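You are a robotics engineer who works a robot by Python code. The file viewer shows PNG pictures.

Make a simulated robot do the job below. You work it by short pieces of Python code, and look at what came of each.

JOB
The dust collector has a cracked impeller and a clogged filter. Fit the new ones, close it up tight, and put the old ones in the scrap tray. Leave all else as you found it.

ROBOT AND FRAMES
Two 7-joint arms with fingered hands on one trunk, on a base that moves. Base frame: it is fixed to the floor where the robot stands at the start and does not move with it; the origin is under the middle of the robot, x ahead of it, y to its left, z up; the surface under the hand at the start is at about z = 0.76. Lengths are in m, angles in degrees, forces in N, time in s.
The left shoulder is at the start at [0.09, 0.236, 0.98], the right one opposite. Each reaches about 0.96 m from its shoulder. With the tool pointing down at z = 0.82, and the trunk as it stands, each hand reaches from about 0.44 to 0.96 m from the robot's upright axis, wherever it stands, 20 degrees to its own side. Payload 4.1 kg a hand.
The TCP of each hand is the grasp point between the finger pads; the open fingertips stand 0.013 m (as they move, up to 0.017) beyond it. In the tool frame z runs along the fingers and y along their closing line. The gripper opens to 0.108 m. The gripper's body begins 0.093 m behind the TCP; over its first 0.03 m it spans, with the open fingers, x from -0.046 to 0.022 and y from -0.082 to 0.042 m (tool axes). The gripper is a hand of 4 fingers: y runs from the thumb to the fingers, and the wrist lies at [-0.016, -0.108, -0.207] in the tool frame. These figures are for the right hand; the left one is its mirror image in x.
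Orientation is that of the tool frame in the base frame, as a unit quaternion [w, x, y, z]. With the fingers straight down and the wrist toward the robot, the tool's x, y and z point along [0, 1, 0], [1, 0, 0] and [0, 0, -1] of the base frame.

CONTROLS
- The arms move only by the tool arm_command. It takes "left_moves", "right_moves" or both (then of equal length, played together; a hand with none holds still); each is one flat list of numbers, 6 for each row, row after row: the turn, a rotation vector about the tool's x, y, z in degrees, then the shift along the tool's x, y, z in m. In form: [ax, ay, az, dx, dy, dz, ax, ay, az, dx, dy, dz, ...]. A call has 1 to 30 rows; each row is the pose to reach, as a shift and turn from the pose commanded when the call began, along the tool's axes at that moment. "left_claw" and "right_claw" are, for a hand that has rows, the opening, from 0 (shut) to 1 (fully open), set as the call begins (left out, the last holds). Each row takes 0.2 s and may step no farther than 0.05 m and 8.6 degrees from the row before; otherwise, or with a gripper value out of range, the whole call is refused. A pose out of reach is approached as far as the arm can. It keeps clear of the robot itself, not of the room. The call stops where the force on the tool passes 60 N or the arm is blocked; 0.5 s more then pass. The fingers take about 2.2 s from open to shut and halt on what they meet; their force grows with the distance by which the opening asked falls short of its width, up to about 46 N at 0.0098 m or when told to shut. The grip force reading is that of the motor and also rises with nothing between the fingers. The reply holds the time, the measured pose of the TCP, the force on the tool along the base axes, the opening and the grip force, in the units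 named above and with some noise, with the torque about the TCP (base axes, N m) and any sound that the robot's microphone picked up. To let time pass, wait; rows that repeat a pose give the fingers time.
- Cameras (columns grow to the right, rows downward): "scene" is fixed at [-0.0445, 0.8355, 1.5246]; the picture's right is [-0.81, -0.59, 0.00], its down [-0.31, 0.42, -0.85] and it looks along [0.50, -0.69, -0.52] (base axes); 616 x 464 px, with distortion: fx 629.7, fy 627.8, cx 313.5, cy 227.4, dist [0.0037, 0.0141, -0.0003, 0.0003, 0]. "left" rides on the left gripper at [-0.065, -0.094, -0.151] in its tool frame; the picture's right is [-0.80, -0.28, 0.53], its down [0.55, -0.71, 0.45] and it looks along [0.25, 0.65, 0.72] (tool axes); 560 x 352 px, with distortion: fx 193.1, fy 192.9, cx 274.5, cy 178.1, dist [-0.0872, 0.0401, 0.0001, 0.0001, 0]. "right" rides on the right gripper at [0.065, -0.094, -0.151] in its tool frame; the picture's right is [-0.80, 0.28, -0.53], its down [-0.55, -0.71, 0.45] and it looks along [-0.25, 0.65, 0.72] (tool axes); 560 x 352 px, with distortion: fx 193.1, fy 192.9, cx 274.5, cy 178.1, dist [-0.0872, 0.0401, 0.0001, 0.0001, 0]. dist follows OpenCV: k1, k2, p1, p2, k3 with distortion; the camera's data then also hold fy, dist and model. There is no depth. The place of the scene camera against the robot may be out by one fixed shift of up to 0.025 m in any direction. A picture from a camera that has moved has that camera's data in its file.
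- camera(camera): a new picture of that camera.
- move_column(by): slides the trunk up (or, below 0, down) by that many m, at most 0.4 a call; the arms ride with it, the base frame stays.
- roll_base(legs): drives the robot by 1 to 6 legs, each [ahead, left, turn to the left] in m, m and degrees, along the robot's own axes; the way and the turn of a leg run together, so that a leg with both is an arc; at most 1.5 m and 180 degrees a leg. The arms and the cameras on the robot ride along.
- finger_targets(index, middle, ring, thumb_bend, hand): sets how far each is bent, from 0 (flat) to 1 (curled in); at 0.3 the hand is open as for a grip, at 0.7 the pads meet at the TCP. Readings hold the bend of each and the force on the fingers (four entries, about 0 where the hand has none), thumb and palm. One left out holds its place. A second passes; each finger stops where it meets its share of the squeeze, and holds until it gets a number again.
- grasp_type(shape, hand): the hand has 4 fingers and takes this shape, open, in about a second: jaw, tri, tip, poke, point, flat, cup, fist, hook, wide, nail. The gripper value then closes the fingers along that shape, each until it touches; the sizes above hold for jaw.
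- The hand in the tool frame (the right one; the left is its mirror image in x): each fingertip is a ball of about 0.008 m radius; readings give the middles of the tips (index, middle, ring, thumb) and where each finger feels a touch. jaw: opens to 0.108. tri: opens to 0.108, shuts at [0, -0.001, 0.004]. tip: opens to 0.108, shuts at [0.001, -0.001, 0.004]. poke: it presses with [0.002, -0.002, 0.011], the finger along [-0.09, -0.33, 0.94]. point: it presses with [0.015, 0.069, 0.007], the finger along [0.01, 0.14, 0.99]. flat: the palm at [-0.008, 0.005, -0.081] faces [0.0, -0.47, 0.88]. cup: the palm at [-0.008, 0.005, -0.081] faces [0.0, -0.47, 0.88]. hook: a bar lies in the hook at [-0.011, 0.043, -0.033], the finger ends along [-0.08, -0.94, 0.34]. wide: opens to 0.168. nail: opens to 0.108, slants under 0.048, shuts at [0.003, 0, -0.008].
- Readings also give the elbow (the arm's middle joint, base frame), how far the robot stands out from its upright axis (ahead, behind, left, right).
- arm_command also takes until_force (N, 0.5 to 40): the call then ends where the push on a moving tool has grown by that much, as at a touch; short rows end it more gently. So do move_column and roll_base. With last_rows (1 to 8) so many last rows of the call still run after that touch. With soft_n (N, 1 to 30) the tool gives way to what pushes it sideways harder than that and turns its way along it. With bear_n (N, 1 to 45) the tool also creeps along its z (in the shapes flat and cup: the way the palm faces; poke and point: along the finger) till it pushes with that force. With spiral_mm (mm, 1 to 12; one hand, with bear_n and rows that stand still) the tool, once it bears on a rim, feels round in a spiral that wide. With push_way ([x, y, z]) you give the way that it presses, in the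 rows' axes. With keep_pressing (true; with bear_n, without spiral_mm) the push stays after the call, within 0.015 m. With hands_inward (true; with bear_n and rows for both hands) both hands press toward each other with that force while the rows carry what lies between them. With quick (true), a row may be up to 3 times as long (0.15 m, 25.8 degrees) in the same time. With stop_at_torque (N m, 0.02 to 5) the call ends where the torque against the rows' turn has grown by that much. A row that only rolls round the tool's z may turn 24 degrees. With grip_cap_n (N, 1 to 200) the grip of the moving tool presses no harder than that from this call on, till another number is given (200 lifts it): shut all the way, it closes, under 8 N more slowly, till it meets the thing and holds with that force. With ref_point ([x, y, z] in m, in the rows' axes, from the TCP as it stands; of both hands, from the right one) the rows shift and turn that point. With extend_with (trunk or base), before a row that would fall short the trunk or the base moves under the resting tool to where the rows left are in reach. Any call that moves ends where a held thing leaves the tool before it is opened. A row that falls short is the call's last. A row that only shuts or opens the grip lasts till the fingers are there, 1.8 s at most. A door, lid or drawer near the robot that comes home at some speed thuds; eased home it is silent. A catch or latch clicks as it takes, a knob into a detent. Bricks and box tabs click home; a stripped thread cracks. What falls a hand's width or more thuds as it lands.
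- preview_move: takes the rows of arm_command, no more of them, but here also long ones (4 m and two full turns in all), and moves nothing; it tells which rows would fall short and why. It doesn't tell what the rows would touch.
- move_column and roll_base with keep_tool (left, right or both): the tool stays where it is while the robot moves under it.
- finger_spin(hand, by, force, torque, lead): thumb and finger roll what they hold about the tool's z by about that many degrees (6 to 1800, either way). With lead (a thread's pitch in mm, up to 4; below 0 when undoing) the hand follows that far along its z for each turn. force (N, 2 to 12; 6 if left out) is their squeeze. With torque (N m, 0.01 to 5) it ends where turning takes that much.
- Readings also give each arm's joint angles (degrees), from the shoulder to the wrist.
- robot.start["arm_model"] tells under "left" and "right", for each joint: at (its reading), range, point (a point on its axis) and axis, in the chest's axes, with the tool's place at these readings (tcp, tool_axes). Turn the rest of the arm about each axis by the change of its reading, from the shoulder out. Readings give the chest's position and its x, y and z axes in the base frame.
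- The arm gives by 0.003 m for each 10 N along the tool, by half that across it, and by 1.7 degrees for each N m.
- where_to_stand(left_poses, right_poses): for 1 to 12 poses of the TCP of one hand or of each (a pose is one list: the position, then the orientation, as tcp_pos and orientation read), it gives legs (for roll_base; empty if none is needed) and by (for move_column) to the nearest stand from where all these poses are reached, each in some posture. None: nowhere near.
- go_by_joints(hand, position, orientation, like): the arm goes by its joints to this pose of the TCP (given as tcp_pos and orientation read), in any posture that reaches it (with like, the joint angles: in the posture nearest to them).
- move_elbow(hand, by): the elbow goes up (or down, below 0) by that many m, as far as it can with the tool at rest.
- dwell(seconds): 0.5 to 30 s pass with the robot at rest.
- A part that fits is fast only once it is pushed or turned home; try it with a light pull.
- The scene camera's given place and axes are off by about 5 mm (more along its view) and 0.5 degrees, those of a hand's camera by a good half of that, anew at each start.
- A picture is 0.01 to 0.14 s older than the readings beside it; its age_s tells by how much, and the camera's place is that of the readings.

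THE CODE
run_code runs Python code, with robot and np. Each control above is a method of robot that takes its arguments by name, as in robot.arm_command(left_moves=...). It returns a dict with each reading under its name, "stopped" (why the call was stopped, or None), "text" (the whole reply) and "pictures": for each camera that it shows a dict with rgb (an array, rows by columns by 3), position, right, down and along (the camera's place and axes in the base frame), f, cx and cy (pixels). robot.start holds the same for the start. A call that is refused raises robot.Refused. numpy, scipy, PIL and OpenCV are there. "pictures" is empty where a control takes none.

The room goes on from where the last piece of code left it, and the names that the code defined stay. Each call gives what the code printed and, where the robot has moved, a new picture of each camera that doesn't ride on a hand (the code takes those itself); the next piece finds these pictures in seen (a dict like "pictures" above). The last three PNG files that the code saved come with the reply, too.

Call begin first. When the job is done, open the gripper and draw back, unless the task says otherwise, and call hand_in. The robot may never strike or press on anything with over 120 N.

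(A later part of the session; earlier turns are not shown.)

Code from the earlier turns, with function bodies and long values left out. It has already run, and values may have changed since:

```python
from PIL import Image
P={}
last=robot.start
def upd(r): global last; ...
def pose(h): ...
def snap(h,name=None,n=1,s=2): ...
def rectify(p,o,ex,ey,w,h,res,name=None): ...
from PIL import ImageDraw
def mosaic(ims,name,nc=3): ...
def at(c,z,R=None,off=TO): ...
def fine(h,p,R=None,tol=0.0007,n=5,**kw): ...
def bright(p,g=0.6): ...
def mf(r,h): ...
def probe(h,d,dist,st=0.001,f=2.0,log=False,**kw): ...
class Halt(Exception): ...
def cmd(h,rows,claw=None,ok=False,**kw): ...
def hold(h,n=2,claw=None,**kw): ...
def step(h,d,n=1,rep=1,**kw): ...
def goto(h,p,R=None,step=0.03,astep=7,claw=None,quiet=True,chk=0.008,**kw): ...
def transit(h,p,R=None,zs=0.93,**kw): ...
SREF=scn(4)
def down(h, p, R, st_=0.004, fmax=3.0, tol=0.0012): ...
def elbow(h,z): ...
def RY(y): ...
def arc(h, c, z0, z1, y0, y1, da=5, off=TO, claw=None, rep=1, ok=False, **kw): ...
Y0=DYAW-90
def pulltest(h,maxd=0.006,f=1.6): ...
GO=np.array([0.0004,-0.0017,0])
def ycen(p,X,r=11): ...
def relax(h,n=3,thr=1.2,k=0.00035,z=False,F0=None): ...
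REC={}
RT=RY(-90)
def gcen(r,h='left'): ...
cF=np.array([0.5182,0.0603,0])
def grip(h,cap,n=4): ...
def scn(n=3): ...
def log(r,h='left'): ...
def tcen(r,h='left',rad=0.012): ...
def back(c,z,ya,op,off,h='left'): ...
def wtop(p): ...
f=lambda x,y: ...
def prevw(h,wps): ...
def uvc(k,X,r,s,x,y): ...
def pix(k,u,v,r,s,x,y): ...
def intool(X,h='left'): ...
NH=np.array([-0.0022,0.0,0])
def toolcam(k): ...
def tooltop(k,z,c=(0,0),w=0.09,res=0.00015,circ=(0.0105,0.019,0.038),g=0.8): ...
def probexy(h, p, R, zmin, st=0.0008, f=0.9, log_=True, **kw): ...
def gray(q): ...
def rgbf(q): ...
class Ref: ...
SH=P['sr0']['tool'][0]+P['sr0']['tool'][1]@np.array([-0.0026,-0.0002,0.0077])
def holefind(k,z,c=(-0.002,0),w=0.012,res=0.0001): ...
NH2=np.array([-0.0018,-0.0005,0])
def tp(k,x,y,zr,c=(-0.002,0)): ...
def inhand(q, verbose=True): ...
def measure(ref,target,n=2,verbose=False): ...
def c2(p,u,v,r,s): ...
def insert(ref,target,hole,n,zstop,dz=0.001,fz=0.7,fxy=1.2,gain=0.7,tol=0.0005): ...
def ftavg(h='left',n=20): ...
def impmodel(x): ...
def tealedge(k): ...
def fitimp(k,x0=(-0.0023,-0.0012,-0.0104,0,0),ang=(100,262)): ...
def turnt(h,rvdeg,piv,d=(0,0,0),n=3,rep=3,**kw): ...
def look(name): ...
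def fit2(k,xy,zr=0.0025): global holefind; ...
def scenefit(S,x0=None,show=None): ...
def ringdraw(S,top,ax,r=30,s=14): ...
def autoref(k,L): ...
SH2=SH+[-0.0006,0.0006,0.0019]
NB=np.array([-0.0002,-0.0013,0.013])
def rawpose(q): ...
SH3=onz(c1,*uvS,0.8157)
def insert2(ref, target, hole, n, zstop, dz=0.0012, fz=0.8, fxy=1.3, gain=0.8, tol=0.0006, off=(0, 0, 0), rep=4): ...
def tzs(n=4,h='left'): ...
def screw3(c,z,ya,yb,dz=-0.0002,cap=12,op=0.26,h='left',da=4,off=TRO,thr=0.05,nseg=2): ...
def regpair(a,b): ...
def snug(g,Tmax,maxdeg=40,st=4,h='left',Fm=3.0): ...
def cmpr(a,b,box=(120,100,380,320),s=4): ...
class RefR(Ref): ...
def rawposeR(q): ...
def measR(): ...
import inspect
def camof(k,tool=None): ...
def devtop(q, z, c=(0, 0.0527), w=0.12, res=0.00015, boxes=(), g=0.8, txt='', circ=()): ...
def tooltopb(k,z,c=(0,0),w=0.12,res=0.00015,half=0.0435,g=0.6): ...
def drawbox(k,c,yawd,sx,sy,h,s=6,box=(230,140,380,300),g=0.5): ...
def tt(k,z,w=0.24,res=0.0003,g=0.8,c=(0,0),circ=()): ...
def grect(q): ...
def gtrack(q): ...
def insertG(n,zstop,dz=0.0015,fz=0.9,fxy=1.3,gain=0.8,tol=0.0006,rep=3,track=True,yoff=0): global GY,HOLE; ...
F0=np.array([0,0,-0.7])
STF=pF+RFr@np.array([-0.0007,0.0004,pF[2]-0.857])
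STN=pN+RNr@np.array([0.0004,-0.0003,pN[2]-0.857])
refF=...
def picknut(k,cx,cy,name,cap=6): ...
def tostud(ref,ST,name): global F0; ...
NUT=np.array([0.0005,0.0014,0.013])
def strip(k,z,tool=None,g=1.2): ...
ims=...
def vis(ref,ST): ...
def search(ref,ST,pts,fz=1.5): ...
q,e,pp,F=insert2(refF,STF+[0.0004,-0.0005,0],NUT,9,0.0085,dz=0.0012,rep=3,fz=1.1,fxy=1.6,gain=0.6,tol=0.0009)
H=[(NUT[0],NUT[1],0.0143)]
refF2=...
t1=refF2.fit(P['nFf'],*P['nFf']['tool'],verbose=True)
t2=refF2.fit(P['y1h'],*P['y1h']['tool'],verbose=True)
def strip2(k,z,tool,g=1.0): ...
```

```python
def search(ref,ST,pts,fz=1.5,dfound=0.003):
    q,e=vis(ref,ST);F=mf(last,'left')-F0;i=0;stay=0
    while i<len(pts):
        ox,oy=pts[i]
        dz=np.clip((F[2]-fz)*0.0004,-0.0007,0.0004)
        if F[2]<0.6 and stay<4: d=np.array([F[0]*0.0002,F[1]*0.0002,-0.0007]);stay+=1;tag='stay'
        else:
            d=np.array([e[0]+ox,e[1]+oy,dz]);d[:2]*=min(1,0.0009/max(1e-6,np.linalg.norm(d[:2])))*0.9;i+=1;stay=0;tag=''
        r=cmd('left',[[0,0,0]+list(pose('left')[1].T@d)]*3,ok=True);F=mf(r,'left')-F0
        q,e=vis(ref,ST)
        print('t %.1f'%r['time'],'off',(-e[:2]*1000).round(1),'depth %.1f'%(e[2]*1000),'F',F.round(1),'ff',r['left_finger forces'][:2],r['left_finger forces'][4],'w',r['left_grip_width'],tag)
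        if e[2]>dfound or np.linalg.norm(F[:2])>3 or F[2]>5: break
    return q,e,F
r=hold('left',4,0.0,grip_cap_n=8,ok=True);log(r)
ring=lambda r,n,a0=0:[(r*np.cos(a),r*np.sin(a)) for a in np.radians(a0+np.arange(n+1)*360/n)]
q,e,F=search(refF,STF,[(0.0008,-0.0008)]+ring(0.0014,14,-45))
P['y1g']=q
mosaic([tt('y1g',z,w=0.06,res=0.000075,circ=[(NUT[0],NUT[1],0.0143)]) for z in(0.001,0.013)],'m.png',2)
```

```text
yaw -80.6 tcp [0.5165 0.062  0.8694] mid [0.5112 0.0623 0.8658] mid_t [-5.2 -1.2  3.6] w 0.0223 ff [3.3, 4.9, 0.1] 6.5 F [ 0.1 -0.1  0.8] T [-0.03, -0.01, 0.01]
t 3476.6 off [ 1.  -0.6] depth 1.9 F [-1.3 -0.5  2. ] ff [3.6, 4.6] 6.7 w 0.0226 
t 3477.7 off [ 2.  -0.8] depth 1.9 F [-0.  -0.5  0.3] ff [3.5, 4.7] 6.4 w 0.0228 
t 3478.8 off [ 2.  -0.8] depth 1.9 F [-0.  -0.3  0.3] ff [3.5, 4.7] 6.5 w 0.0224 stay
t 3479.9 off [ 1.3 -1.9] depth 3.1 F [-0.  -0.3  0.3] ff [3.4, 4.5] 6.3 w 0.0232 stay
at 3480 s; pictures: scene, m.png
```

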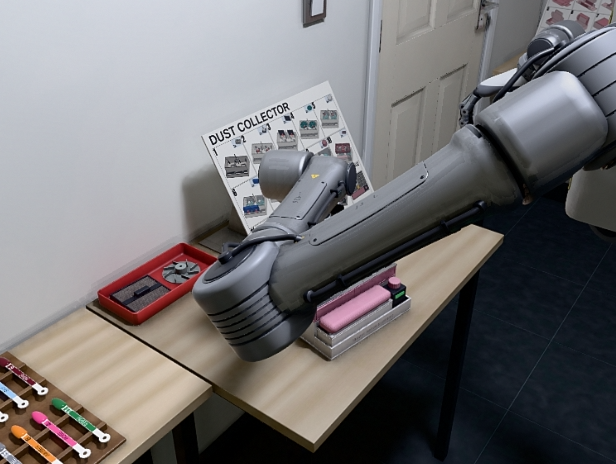

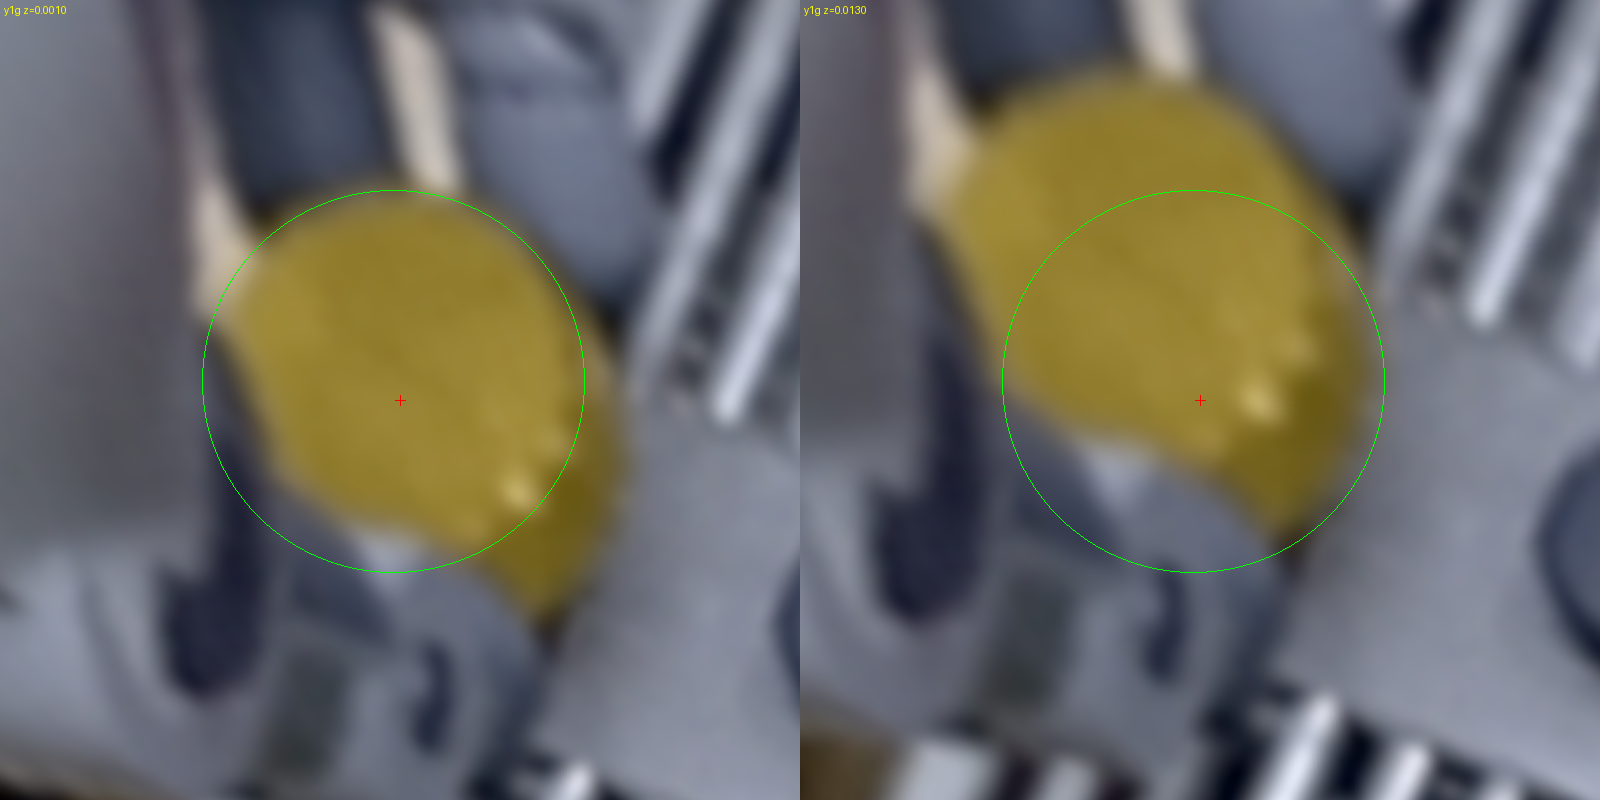

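```python
STF2=STF+[0.0017,-0.0014,0]
q,e,pp,F=insert2(refF,STF2,NUT,8,0.0095,dz=0.0012,rep=3,fz=1.3,fxy=1.8,gain=0.6,tol=0.0009)
P['y1h']=q;H=[(NUT[0],NUT[1],0.0143)];log(last);print(last['left_touch'])
mosaic([tt('y1h',z,w=0.06,res=0.000075,circ=H) for z in(0.001,0.013)],'m.png',2)
```

```text
t 3481.0 vis [0.5174 0.0599 0.866 ] err [0.1 0. ] depth 4.0 F [-0.4  0.2  0.1] ff [3.5, 4.5] 6.5 w 0.0227
t 3482.1 vis [0.5177 0.0603 0.8648] err [-0.2 -0.3] depth 5.2 F [-0.1 -0.9  0.1] ff [4.0, 5.0] 6.0 w 0.0227
t 3483.2 vis [0.5173 0.0602 0.8633] err [ 0.2 -0.2] depth 6.7 F [ 0.3 -1.2 -0.3] ff [3.7, 4.9] 6.2 w 0.0224
t 3484.3 vis [0.5171 0.0598 0.8622] err [0.4 0.2] depth 7.8 F [ 0.8 -1.3 -0.3] ff [3.2, 5.4] 6.6 w 0.0228
t 3485.4 vis [0.517  0.0596 0.8614] err [0.6 0.3] depth 8.6 F [ 1.2 -1.2  3.2] ff [3.3, 5.6] 6.6 w 0.0229
yaw -80.5 tcp [0.5173 0.0604 0.8606] mid [0.5131 0.0619 0.8572] mid_t [-3.9 -2.2  3.4] w 0.023 ff [3.1, 5.9, 0.0] 6.7 F [ 1.5 -1.1  2.6] T [-0.11, -0.03, -0.03]
[[-0.0054, 0.0123, 0.0039], [0.0066, 0.0123, 0.003], None, [0.0009, -0.0144, 0.0026]]
at 3487 s; pictures: scene, m.png
```

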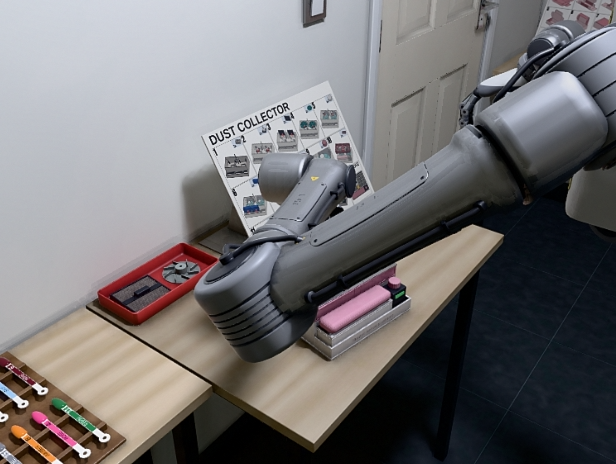

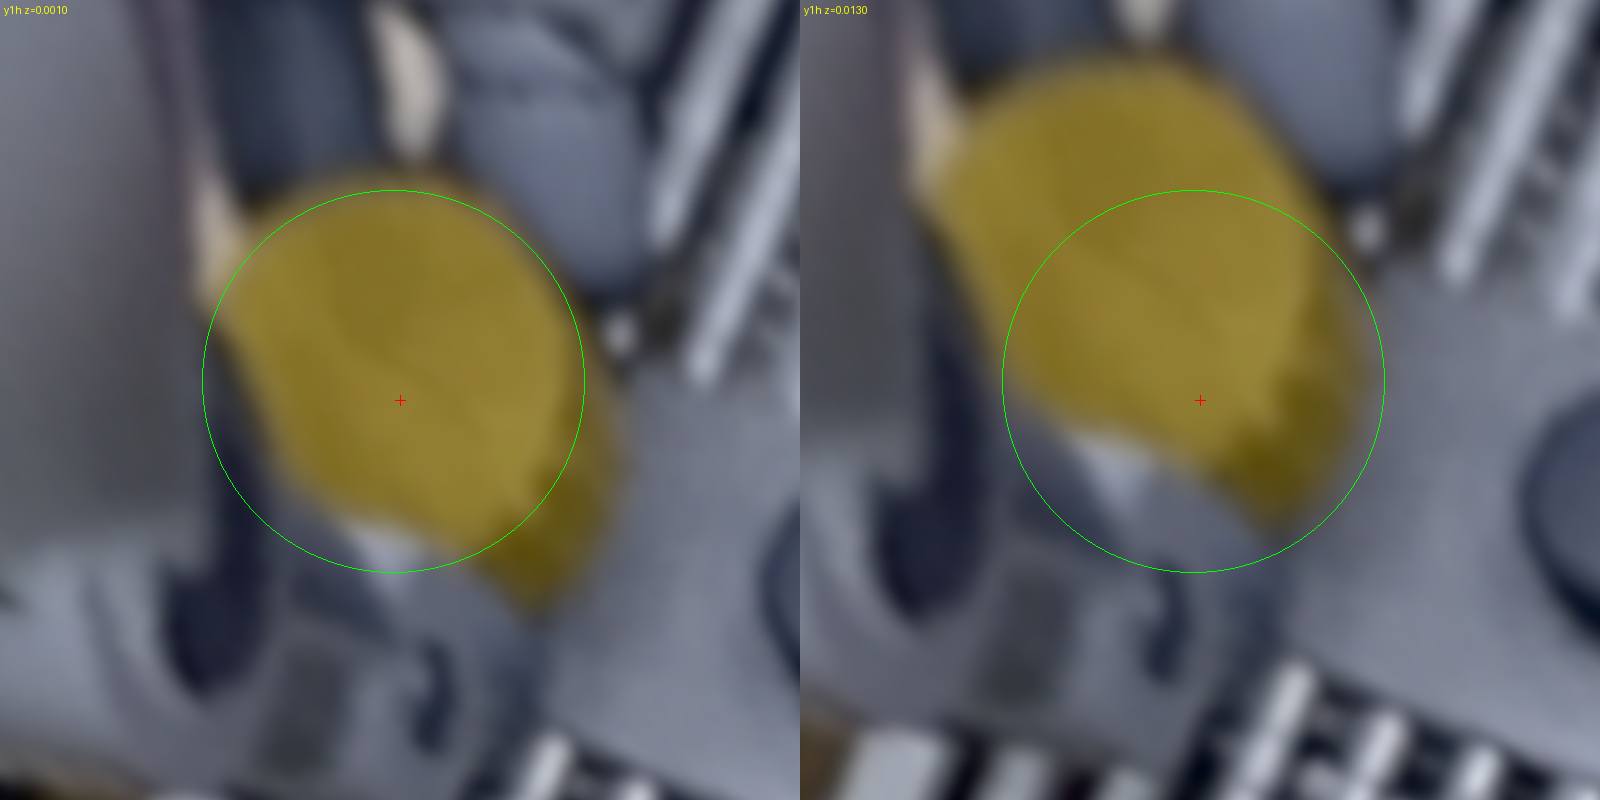

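```python
r=hold('left',4,0.0,grip_cap_n=10,ok=True);log(r)
print(relax('left',3,thr=0.7,F0=F0));log(last)
for i in range(3):
    g=tcen(last,rad=0.0138)
    r=turnt('left',[0,0,17],g,n=4,rep=3,ok=True);log(r);print('  g',g)
    F=mf(r,'left')-F0
    if np.linalg.norm(F[:2])>1.0: print('  relax',relax('left',2,thr=0.8,F0=F0))
    F=mf(last,'left')-F0
    if F[2]<1.0: r=step('left',[0,0,-0.0005],1,3,ok=True);print('  down',mf(r,'left')-F0)
    if np.linalg.norm(F[:2])>3: break
q,e=vis(refF,STF2);print(e);P['y1i']=q
mosaic([tt('y1i',z,w=0.06,res=0.000075,circ=H) for z in(0.001,0.013)],'m.png',2)
```

```text
yaw -80.5 tcp [0.5171 0.0604 0.8607] mid [0.5129 0.0619 0.8573] mid_t [-3.9 -2.2  3.4] w 0.0214 ff [3.7, 5.6, 0.1] 8.0 F [ 1.1 -0.4  3. ] T [-0.03, -0.03, -0.01]
[-0.92 -0.5   2.83]
yaw -80.6 tcp [0.518  0.06   0.8614] mid [0.5138 0.0616 0.8581] mid_t [-3.9 -2.2  3.4] w 0.0211 ff [4.8, 6.5, 0.0] 8.7 F [-0.9 -0.5  2.8] T [-0.05, -0.02, 0.02]
yaw -97.6 tcp [0.518  0.0602 0.8616] mid [0.5144 0.0629 0.8583] mid_t [-3.9 -2.2  3.4] w 0.021 ff [4.7, 5.6, 0.0] 9.3 F [-2.2  1.   0.4] T [-0.08, -0.01, 0.06]
  g [0.0009 0.0005 0.    ]
  relax [-0.07  0.17 -0.33]
  down [0.75 0.04 2.71]
yaw -114.5 tcp [0.5176 0.0614 0.8595] mid [0.5145 0.0653 0.8559] mid_t [-4.5 -2.2  3.6] w 0.0206 ff [2.3, 5.8, 0.0] 8.5 F [1.6 0.2 2.6] T [-0.01, -0.03, 0.01]
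  g [ 0.0027 -0.      0.    ]
  relax [-1.11  0.55  2.15]
yaw -131.6 tcp [0.5184 0.0613 0.8605] mid [0.5167 0.0654 0.8568] mid_t [-4.  -2.   3.6] w 0.0215 ff [4.8, 5.9, 0.0] 8.8 F [-1.6  2.3  1.8] T [-0.02, 0.02, 0.01]
  g [ 0.0017 -0.0003  0.    ]
  relax [0.62 0.16 0.55]
[0.0033 0.0004 0.0087]
at 3511 s; pictures: scene, m.png
```

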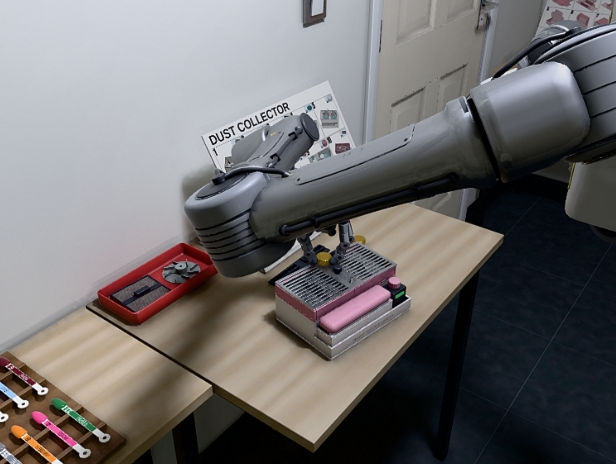

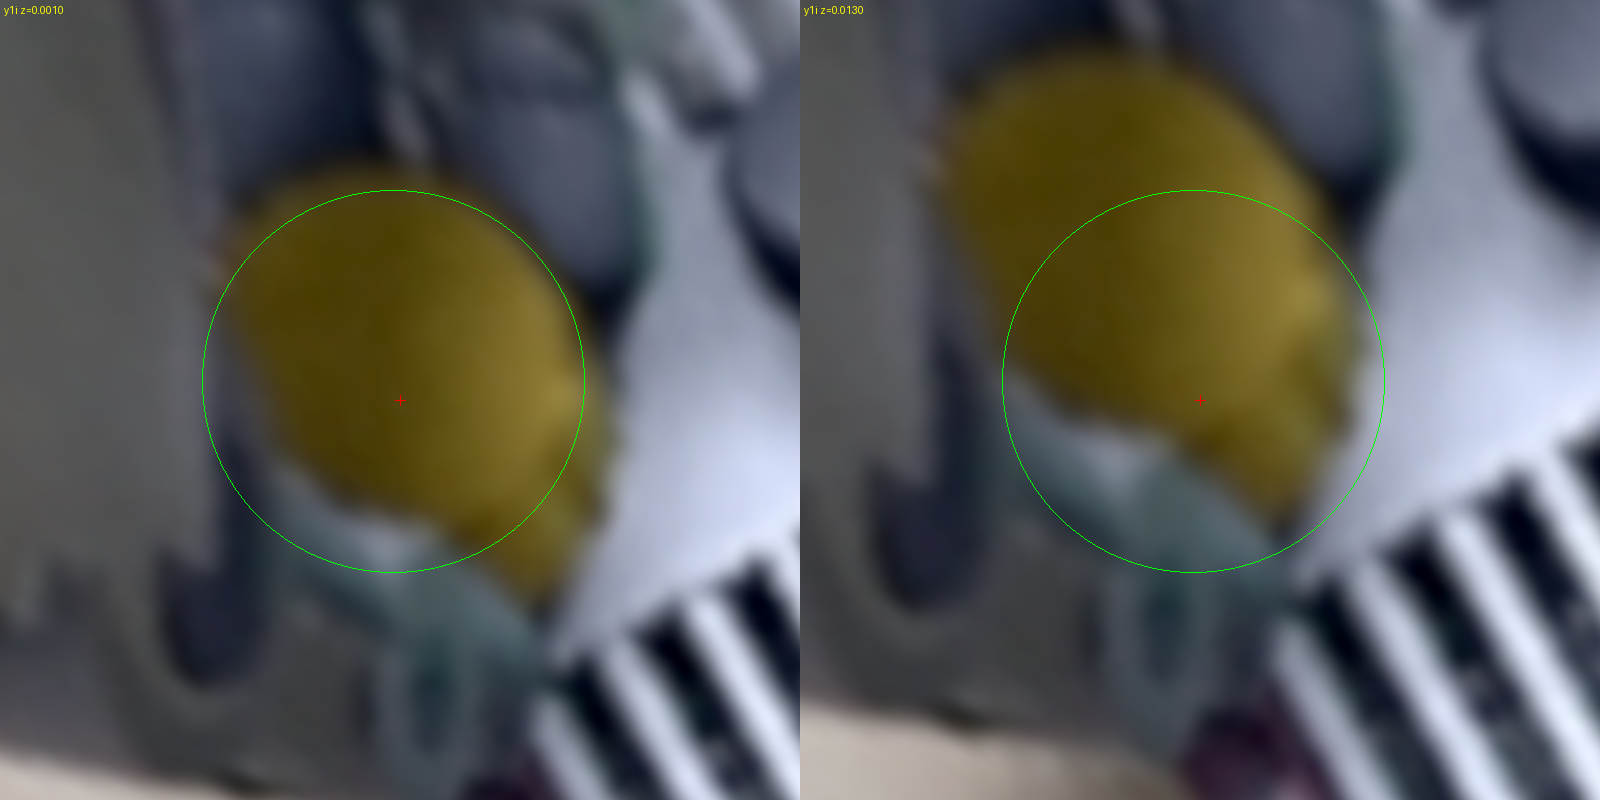

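```python
for i in range(3):
    r=step('left',[0,0,0.0007],1,3,ok=True);F=mf(r,'left')-F0;print(pose('left')[0],F.round(1))
    if F[2]<-1.5: break
if F[2]>-1.0:
    print('not caught');probe('left',[0,0,-1],0.004,st=0.0007,f=1.0)
else:
    r=step('left',[0,0,-0.0006],1,3,ok=True);print(mf(r,'left')-F0)
r=hold('left',4,0.38,ok=True);log(r)
r=step('left',[0,0,0.03],4,1,ok=True)
S=scn(5);XF=np.array([cF[0],cF[1],0.855]);print('ycen',ycen(S,XF),'seated (323.25,260.3)');P['Sy1']=S
def cz(p,box=(290,225,380,300),s=9): return Image.fromarray(p['rgb']).crop(box).resize(((box[2]-box[0])*s,(box[3]-box[1])*s),Image.LANCZOS)
mosaic([cz(S),cz(SREF)],'m.png',2)
```

```text
[0.5169 0.0629 0.8611] [ 2.1 -1.4  0.2]
[0.5172 0.0629 0.8614] [-0.3 -1.6 -2.6]
[-0.66 -1.66 -2.66]
yaw -131.7 tcp [0.5169 0.0627 0.8616] mid [0.5145 0.0656 0.8577] mid_t [-3.7 -0.6  3.9] w 0.0421 ff [0.1, 0.1, 0.0] 0.0 F [-0.1 -0.2 -0.7] T [-0.01, -0.02, -0.02]
ycen [322.7948 258.3564 173.8166] seated (323.25,260.3)
at 3518 s; pictures: scene, m.png
```

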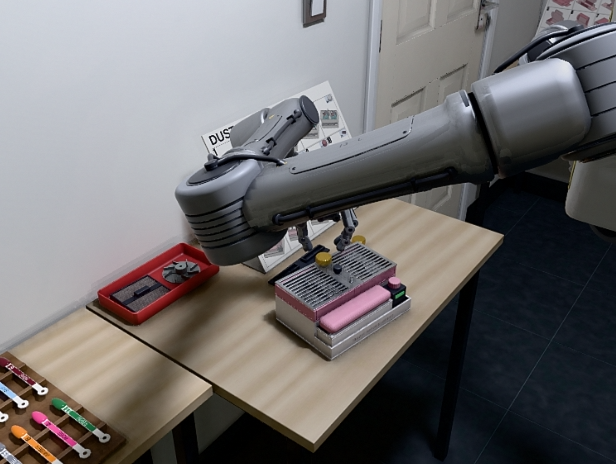

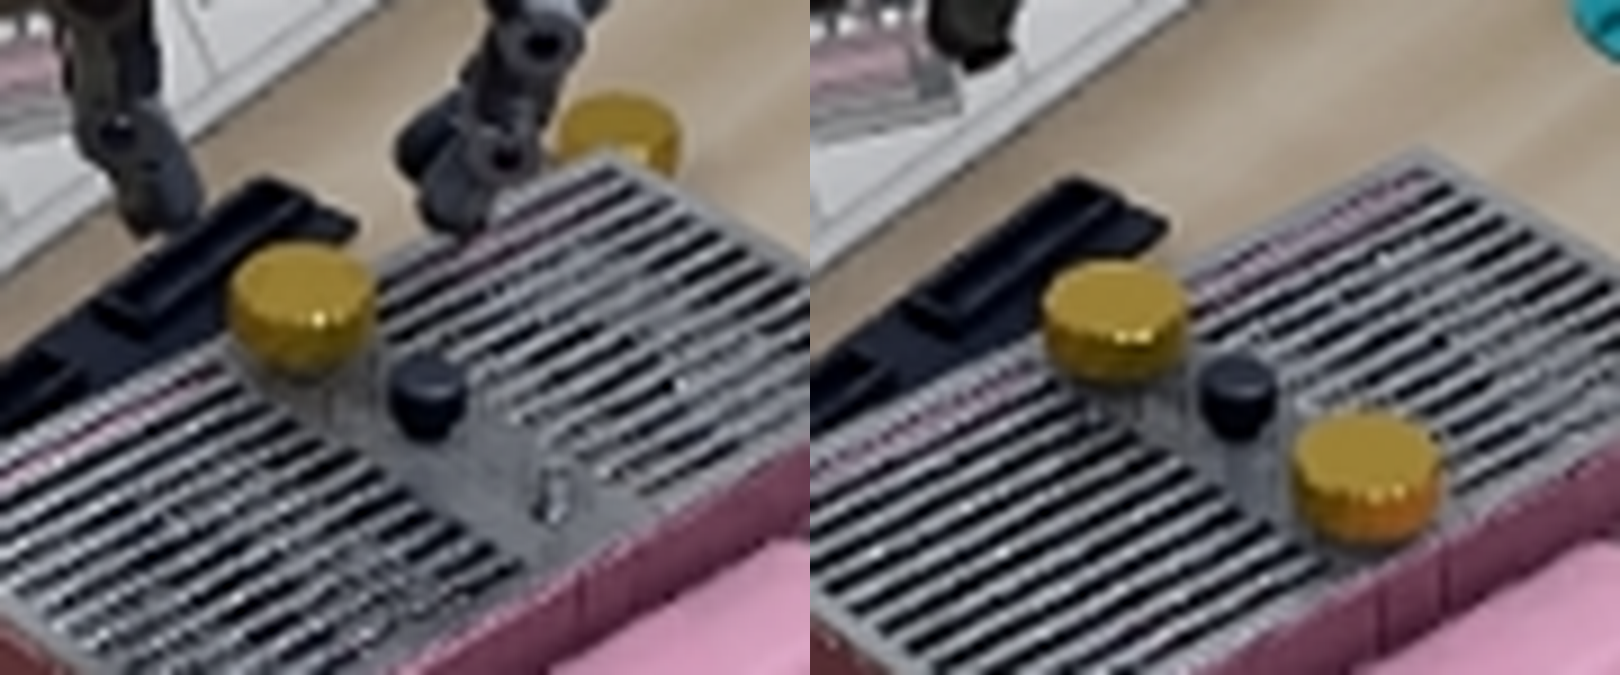

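```python
goto('left',[cF[0],cF[1],0.91],RY(Y0))
upd(robot.grasp_type(shape='tip',hand='left'));hold('left',8,0.40)
fine('left',at(cF,0.878,RY(Y0),GO),RY(Y0))
down('left',at(cF,0.863,RY(Y0),GO),RY(Y0),st_=0.004)
def tipstroke(c,z,ya,yb,dz=-0.0002,cap=6,op=0.40,nseg=1,thr=0.05,off=None):
    off=GO if off is None else off
    back(c,z,ya,op,off)
    r=grip('left',cap,4);w0=r['left_grip_width'];g=gcen(r);Fg=mf(r,'left');pg=pose('left')
    ys=np.linspace(ya,yb,nseg+1);out=[];done=0
    for i in range(nseg):
        r=arc('left',c,z+dz*i/nseg,z+dz*(i+1)/nseg,ys[i],ys[i+1],da=5,off=off,rep=3);F=mf(r,'left');T=tzs(3);done+=abs(ys[i+1]-ys[i])
        if T>thr: T=(T*3+tzs(7)*7)/10
        out.append('F %s Tz %.3f'%(F.round(1),T))
        if abs(r['left_grip_width']-w0)>0.006 or np.linalg.norm(F[:2])>4: log(r);print(out);raise Halt('odd grip')
        if T>thr: break
    print('t %.0f'%r['time'],'c',(pg[0]+pg[1]@g).round(4),'Fg',Fg.round(1),'w',w0,r['left_grip_width'],out,'ff',r['left_finger forces'][0],r['left_finger forces'][4])
    return T,done
def ynut(X):
    hold('left',2,0.40,ok=True);return ycen(scn(4),X).round(2)
totF=51;zF=0.863
for i in range(3):
    T,d=tipstroke(cF,zF,Y0+48,Y0-48);totF+=d;zF-=0.0002
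    print(totF,ynut(XF))
    if T>0.05: break
```

```text
left at [0.5185 0.0585 0.8788] err mm [ 1.1 -0.2  0.8] F [0.0, 0.4, -0.4] elbow [0.3644, 0.4429, 1.1445]
t 3543 c [0.52   0.0609 0.8623] Fg [ 0.1 -0.2 -0. ] w 0.025 0.0256 ['F [-0.3  2.6 -0. ] Tz 0.040'] ff 4.2 5.7
147.0 [322.84 258.58 179.65]
t 3560 c [0.519  0.0607 0.862 ] Fg [ 0.3 -0.6 -0. ] w 0.0227 0.022 ['F [-0.5  1.6  0.2] Tz 0.023'] ff 4.7 5.4
243.0 [322.85 258.66 180.79]
t 3583 c [0.5179 0.0617 0.8613] Fg [-0.2  0.1  0.1] w 0.0206 0.0197 ['F [0.  1.5 0.2] Tz 0.013'] ff 5.1 6.3
339.0 [322.9  258.78 177.54]
at 3586 s; pictures: scene
```

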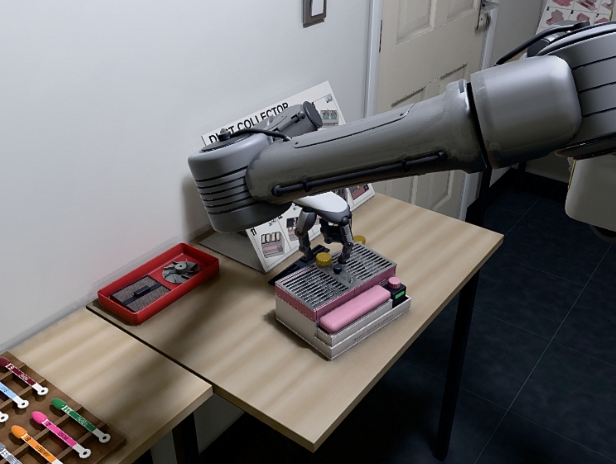

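```python
GO2=np.array([0.0009,-0.0017,0]);cF2=np.array([0.5185,0.0607,0])
for i in range(9):
    T,d=tipstroke(cF2,zF,Y0+48,Y0-48,off=GO2);totF+=d;zF=max(0.8608,zF-0.0002)
    yc=ynut(XF);print(totF,yc)
    if T>0.05 or yc[1]>259.9: break
```

```text
t 3601 c [0.5172 0.0596 0.8625] Fg [-0.2 -0.   0.2] w 0.0247 0.0227 ['F [ 1.7  1.3 -0.1] Tz 0.043'] ff 4.0 6.2
435.0 [322.85 258.88 179.83]
t 3620 c [0.5182 0.0611 0.8627] Fg [-0.1  0.2  0. ] w 0.0249 0.0231 ['F [ 1.1  1.7 -0.1] Tz 0.020'] ff 4.4 6.3
531.0 [322.9  259.01 178.45]
t 3635 c [0.5173 0.0604 0.8617] Fg [-0.2 -0.2  0. ] w 0.0219 0.0201 ['F [ 1.5  2.4 -0.3] Tz 0.047'] ff 4.9 7.2
627.0 [323.04 259.09 177.73]
t 3652 c [0.5187 0.0612 0.8612] Fg [0.4 0.4 0.1] w 0.0214 0.0213 ['F [0.2 1.9 0.1] Tz 0.027'] ff 5.0 6.5
723.0 [322.85 259.08 176.41]
t 3669 c [0.5175 0.0606 0.862 ] Fg [ 0.1 -0.1  0. ] w 0.0215 0.0226 ['F [-0.4  2.8  0.2] Tz 0.034'] ff 5.2 6.7
819.0 [322.98 259.18 174.33]
t 3692 c [0.5165 0.0604 0.8613] Fg [ 0. -0. -0.] w 0.0216 0.0231 ['F [1.7 1.3 0. ] Tz 0.023'] ff 5.3 6.7
915.0 [322.93 259.39 173.32]
t 3710 c [0.5191 0.0617 0.8607] Fg [ 0.2 -0.3  0. ] w 0.0232 0.0245 ['F [-0.3 -0.1  0.1] Tz 0.030'] ff 4.6 4.2
1011.0 [323.07 259.59 172.72]
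t 3728 c [0.5173 0.0603 0.8595] Fg [ 0.4 -0.6  0.2] w 0.0229 0.0224 ['F [-0.   1.1 -0.1] Tz 0.027'] ff 5.6 5.9
1107.0 [322.85 259.64 176.92]
t 3744 c [0.517  0.0615 0.8594] Fg [ 0.  -0.   0.1] w 0.0212 0.0205 ['F [-0.   1.5 -0.3] Tz 0.020'] ff 5.3 5.9
1203.0 [323.   259.79 168.98]
at 3748 s; pictures: scene
```

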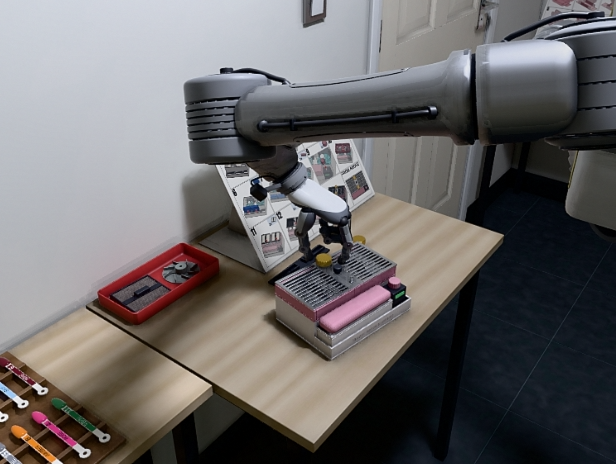

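```python
print(last['left_elbow']);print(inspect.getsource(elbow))
def fixelbow(c,zmax=1.2,zt=1.13):
    if last['left_elbow'][2]>zmax:
        hold('left',1,0.40,ok=True)
        p0,R0=pose('left');goto('left',[p0[0],p0[1],0.885],R0,step=0.01)
        goto('left',at(c,0.885,RY(Y0),GO2),RY(Y0));elbow('left',zt)
        fine('left',at(c,0.876,RY(Y0),GO2),RY(Y0),tol=0.001)
        down('left',at(c,0.8618,RY(Y0),GO2),RY(Y0),st_=0.004)
fixelbow(cF2)
zF=0.8612
for i in range(4):
    T,d=tipstroke(cF2,zF,Y0+48,Y0-48,off=GO2,nseg=3,dz=-0.0001,thr=0.055);totF+=d
    yc=ynut(XF);print(totF,yc,last['left_elbow'])
    if T>0.055: break
```

```text
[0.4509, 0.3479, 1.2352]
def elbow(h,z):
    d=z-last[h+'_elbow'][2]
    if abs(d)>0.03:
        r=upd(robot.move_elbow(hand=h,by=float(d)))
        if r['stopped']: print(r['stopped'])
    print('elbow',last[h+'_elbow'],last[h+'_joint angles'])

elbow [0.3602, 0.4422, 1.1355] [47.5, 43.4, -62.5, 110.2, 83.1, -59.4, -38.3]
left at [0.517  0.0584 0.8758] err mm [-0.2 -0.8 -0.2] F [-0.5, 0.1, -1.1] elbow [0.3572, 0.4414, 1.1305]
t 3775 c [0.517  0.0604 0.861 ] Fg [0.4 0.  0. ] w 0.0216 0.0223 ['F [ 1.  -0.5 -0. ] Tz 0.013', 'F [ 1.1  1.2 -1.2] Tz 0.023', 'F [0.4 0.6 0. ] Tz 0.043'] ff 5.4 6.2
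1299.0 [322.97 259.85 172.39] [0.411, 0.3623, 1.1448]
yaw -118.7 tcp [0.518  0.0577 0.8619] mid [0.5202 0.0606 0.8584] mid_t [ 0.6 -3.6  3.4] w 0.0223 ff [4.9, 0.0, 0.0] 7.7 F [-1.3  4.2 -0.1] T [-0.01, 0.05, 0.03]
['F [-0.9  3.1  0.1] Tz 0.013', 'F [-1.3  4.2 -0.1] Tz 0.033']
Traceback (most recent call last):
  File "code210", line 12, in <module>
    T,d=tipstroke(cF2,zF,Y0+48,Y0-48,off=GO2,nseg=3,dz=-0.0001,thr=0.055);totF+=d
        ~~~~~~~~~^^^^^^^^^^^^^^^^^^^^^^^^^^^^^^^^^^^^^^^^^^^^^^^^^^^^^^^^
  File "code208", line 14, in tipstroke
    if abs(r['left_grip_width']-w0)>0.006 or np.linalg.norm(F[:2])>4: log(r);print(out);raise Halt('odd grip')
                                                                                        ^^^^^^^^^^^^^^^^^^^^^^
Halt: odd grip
at 3794 s; pictures: scene
```

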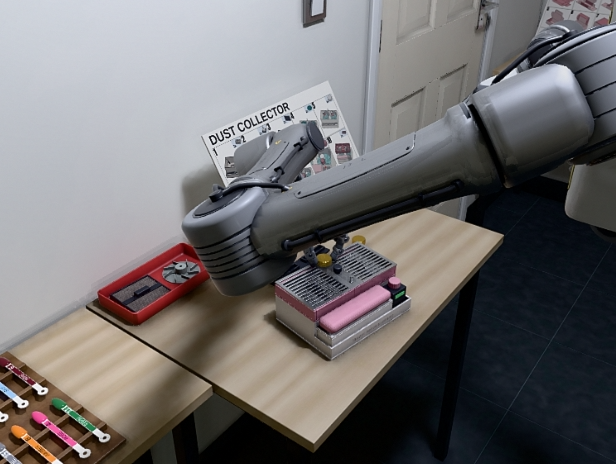

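```python
print(relax('left',2,thr=1.0,k=0.0003));log(last)
totF+=64
def tipstroke(c,z,ya,yb,dz=-0.0001,cap=6,op=0.40,nseg=3,thr=0.055,off=None):
    off=GO2 if off is None else off
    back(c,z,ya,op,off)
    r=grip('left',cap,4);w0=r['left_grip_width'];g=gcen(r);pg=pose('left');t=np.array(r['left_fingertips']);m=(t[0]+t[3])/2
    piv=np.array([off[0],0.5*(m[1]+0.0005)+0.5*off[1],0]);out=[];done=0;a=(ya-yb)/nseg
    for i in range(nseg):
        r=turnt('left',[0,0,a],piv,d=(0,0,-dz/nseg),n=int(np.ceil(a/5.5)),rep=3);F=mf(r,'left');T=tzs(3);done+=a
        if T>thr: T=(T*3+tzs(7)*7)/10
        out.append('F %s Tz %.3f'%(F.round(1),T))
        if abs(r['left_grip_width']-w0)>0.006 or np.linalg.norm(F[:2])>5: log(r);print(out);raise Halt('odd grip')
        if T>thr: break
        if i<nseg-1 and np.linalg.norm(F[:2])>1.5: step('left',[F[0]*0.0003,F[1]*0.0003,0],1,1)
    print('t %.0f'%r['time'],'c',(pg[0]+pg[1]@g).round(4),'piv',(piv*1000).round(1),'w',w0,r['left_grip_width'],out,'ff',r['left_finger forces'][0],r['left_finger forces'][4])
    return T,done
for i in range(5):
    T,d=tipstroke(cF2,zF,Y0+48,Y0-48);totF+=d
    if T>0.055: break
    yc=ynut(XF);print(totF,yc,last['left_elbow'])
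print(totF)
```

```text
[0.6  1.36 0.15]
yaw -118.7 tcp [0.5172 0.059  0.8602] mid [0.5194 0.0619 0.8567] mid_t [ 0.6 -3.6  3.4] w 0.0229 ff [5.5, 0.1, 0.1] 6.8 F [0.6 1.4 0.2] T [-0.07, -0.01, 0.03]
t 3816 c [0.5176 0.0611 0.8611] piv [ 0.9 -2.2  0. ] w 0.0216 0.0215 ['F [-2.4  0.6 -0.6] Tz 0.017', 'F [ 1.1  1.2 -0. ] Tz 0.027', 'F [0.8 2.8 0. ] Tz 0.010'] ff 5.7 7.0
1459.0 [322.96 260.04 170.86] [0.4175, 0.3631, 1.1576]
t 3839 c [0.5179 0.0621 0.8598] piv [ 0.9 -1.9  0. ] w 0.0214 0.021 ['F [-1.1 -1.1 -0. ] Tz 0.030', 'F [ 1.   0.3 -0.2] Tz 0.023', 'F [ 1.2  1.2 -0.3] Tz 0.059'] ff 6.1 6.6
1555.0
at 3844 s; pictures: scene
```

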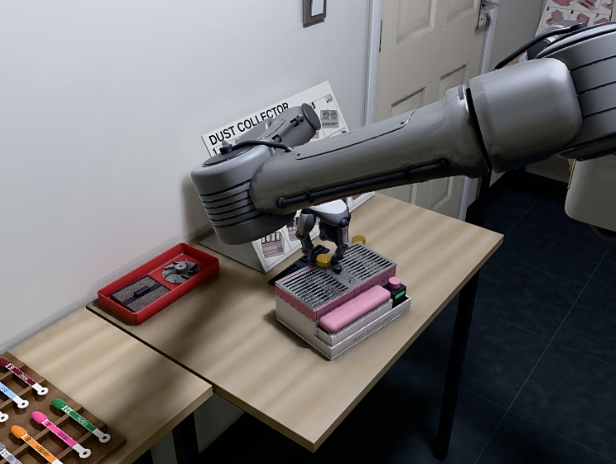

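```python
print(ynut(XF))
back(cF2,0.861,Y0+45,0.40,GO2)
T0=tzs(10);print('T0',T0)
r=grip('left',14,5);log(r);t=np.array(r['left_fingertips']);m=(t[0]+t[3])/2
piv=np.array([0.0009,0.5*(m[1]+0.0005)+0.5*GO2[1],0])
T,d=snug(piv,0.13,maxdeg=88,st=4,Fm=3.5);totF+=d;print(T,d,totF)
```

```text
[323.01 260.08 170.4 ]
T0 0.0009999999999999998
yaw -57.6 tcp [0.5189 0.059  0.8593] mid [0.5172 0.0612 0.8559] mid_t [-0.2 -2.8  3.4] w 0.0192 ff [14.8, 0.0, 0.1] 13.3 F [ 0.6 -0.4  0.1] T [-0.07, -0.06, -0.03]
4 yaw -61.6 Tz 0.030 F [ 1.1 -0.1 -0.5] ff [14.5, 0.0] 13.5 w 0.0191 
8 yaw -65.7 Tz 0.023 F [ 0.5  1.2 -2.4] ff [13.4, 0.0] 13.7 w 0.019 
12 yaw -69.6 Tz 0.032 F [ 1.5  0.7 -2.2] ff [14.5, 0.0] 13.4 w 0.0194 
16 yaw -74.0 Tz -0.013 F [ 1.7 -0.4 -0.5] ff [15.3, 0.0] 13.9 w 0.0184 
20 yaw -77.6 Tz 0.052 F [-0.3  1.  -0.8] ff [14.3, 0.0] 14.8 w 0.0194 
24 yaw -81.6 Tz 0.057 F [ 0.5 -0.8 -0.6] ff [14.8, 0.1] 13.5 w 0.0197 
28 yaw -85.5 Tz 0.037 F [ 0.9 -0.3 -0.9] ff [15.0, 0.0] 13.4 w 0.0197 
32 yaw -89.7 Tz 0.043 F [ 0.3  0.1 -2.2] ff [15.3, 0.1] 13.6 w 0.0198 
36 yaw -93.8 Tz 0.055 F [ 0.6  2.2 -1.1] ff [13.6, 0.0] 15.3 w 0.0197 
40 yaw -97.9 Tz 0.070 F [-2.7  1.2 -1.1] ff [14.5, 0.1] 14.1 w 0.0189 
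44 yaw -101.7 Tz 0.050 F [ 0.6 -0.3 -1.8] ff [15.3, 0.0] 13.9 w 0.0193 
48 yaw -105.5 Tz 0.055 F [ 1.  -0.9 -0.9] ff [15.0, 0.0] 13.2 w 0.0182 
52 yaw -109.7 Tz 0.078 F [ 0.6 -0.6 -1.4] ff [15.4, 0.1] 13.9 w 0.0182 
56 yaw -113.9 Tz 0.067 F [ 1.  -0.4 -1.6] ff [15.5, 0.1] 14.3 w 0.0186 
60 yaw -117.7 Tz 0.075 F [-0.4 -0.2 -1.5] ff [14.9, 0.0] 13.8 w 0.0186 
64 yaw -121.6 Tz 0.075 F [ 0.3 -0.3 -1. ] ff [14.7, 0.1] 13.3 w 0.0183 
68 yaw -125.4 Tz 0.103 F [-1.4 -1.3 -0.9] ff [16.4, 0.0] 12.9 w 0.0195 
72 yaw -129.6 Tz 0.103 F [-0.3  1.2 -0.4] ff [14.2, 0.0] 13.8 w 0.0194 
76 yaw -133.8 Tz 0.093 F [-0.3  0.1 -1.6] ff [14.3, 0.1] 13.7 w 0.0197 
80 yaw -137.6 Tz 0.095 F [-0.7  2.2 -1. ] ff [14.0, 0.1] 14.4 w 0.019 
84 yaw -141.7 Tz 0.083 F [-0.8  1.4 -0.1] ff [14.8, 0.0] 15.1 w 0.0181 
88 yaw -145.7 Tz 0.122 F [0.5 1.5 0.2] ff [13.6, 0.1] 14.7 w 0.0181 
0.12166666666666666 88 1643.0
at 3986 s; pictures: scene
```

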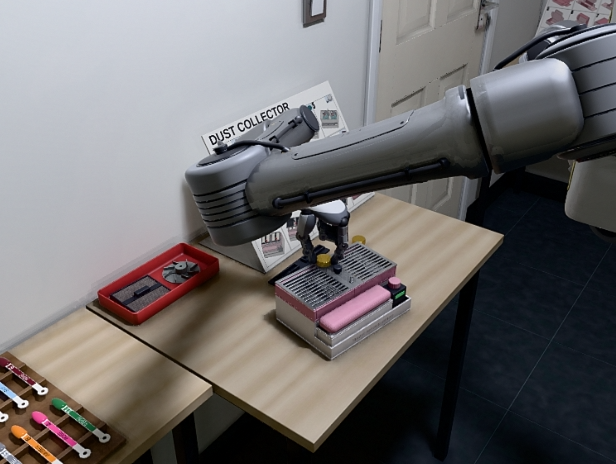

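```python
print('Tz',tzs(12))
r=turnt('left',[0,0,-6],piv,n=2,rep=2,ok=True);print(tzs(6))
print(ynut(XF));log(last)
step('left',[0,0,0.03],4,1,ok=True)
print(ycen(scn(6),XF))
goto('left',[cF[0],cF[1],0.92],RT)
upd(robot.grasp_type(shape='tri',hand='left'));hold('left',8,0.40)
elbow('left',1.13)
transit('left',[0.5725,-0.153,0.83],RT,zs=0.92)
fine('left',[0.5725,-0.153,0.795],RT)
q=snap('left','y2a',n=4);q['tool']=pose('left');q['h']='left';print(rawpose(q)[0],last['left_elbow'])
H=[(0,0,0.0143)]
mosaic([tt('y2a',q['tool'][0][2]-z,w=0.08,res=0.0001,circ=H) for z in(0.773,0.761)],'m.png',2)
```

```text
Tz 0.1075
-0.06
[323.05 260.19 167.45]
yaw -140.1 tcp [0.5148 0.0629 0.8584] mid [0.5161 0.0619 0.8552] mid_t [ 1.6 -0.3  3.2] w 0.0437 ff [1.4, 0.0, 0.0] 0.4 F [-0.1 -0.1 -0. ] T [-0.04, 0.05, -0.01]
[323.0136 260.0938 161.765 ]
elbow [0.3479, 0.4599, 1.1334] [45.8, 46.0, -59.5, 117.2, 74.4, -58.6, -20.0]
left at [ 0.5729 -0.153   0.7954] err mm [0.4 0.  0.4] F [-0.1, 0.6, 0.8] elbow [0.3926, 0.2321, 1.0759]
[ 0.5731 -0.1507  0.7975] [0.3926, 0.2321, 1.0759]
at 4011 s; pictures: scene, y2a.png, m.png
```

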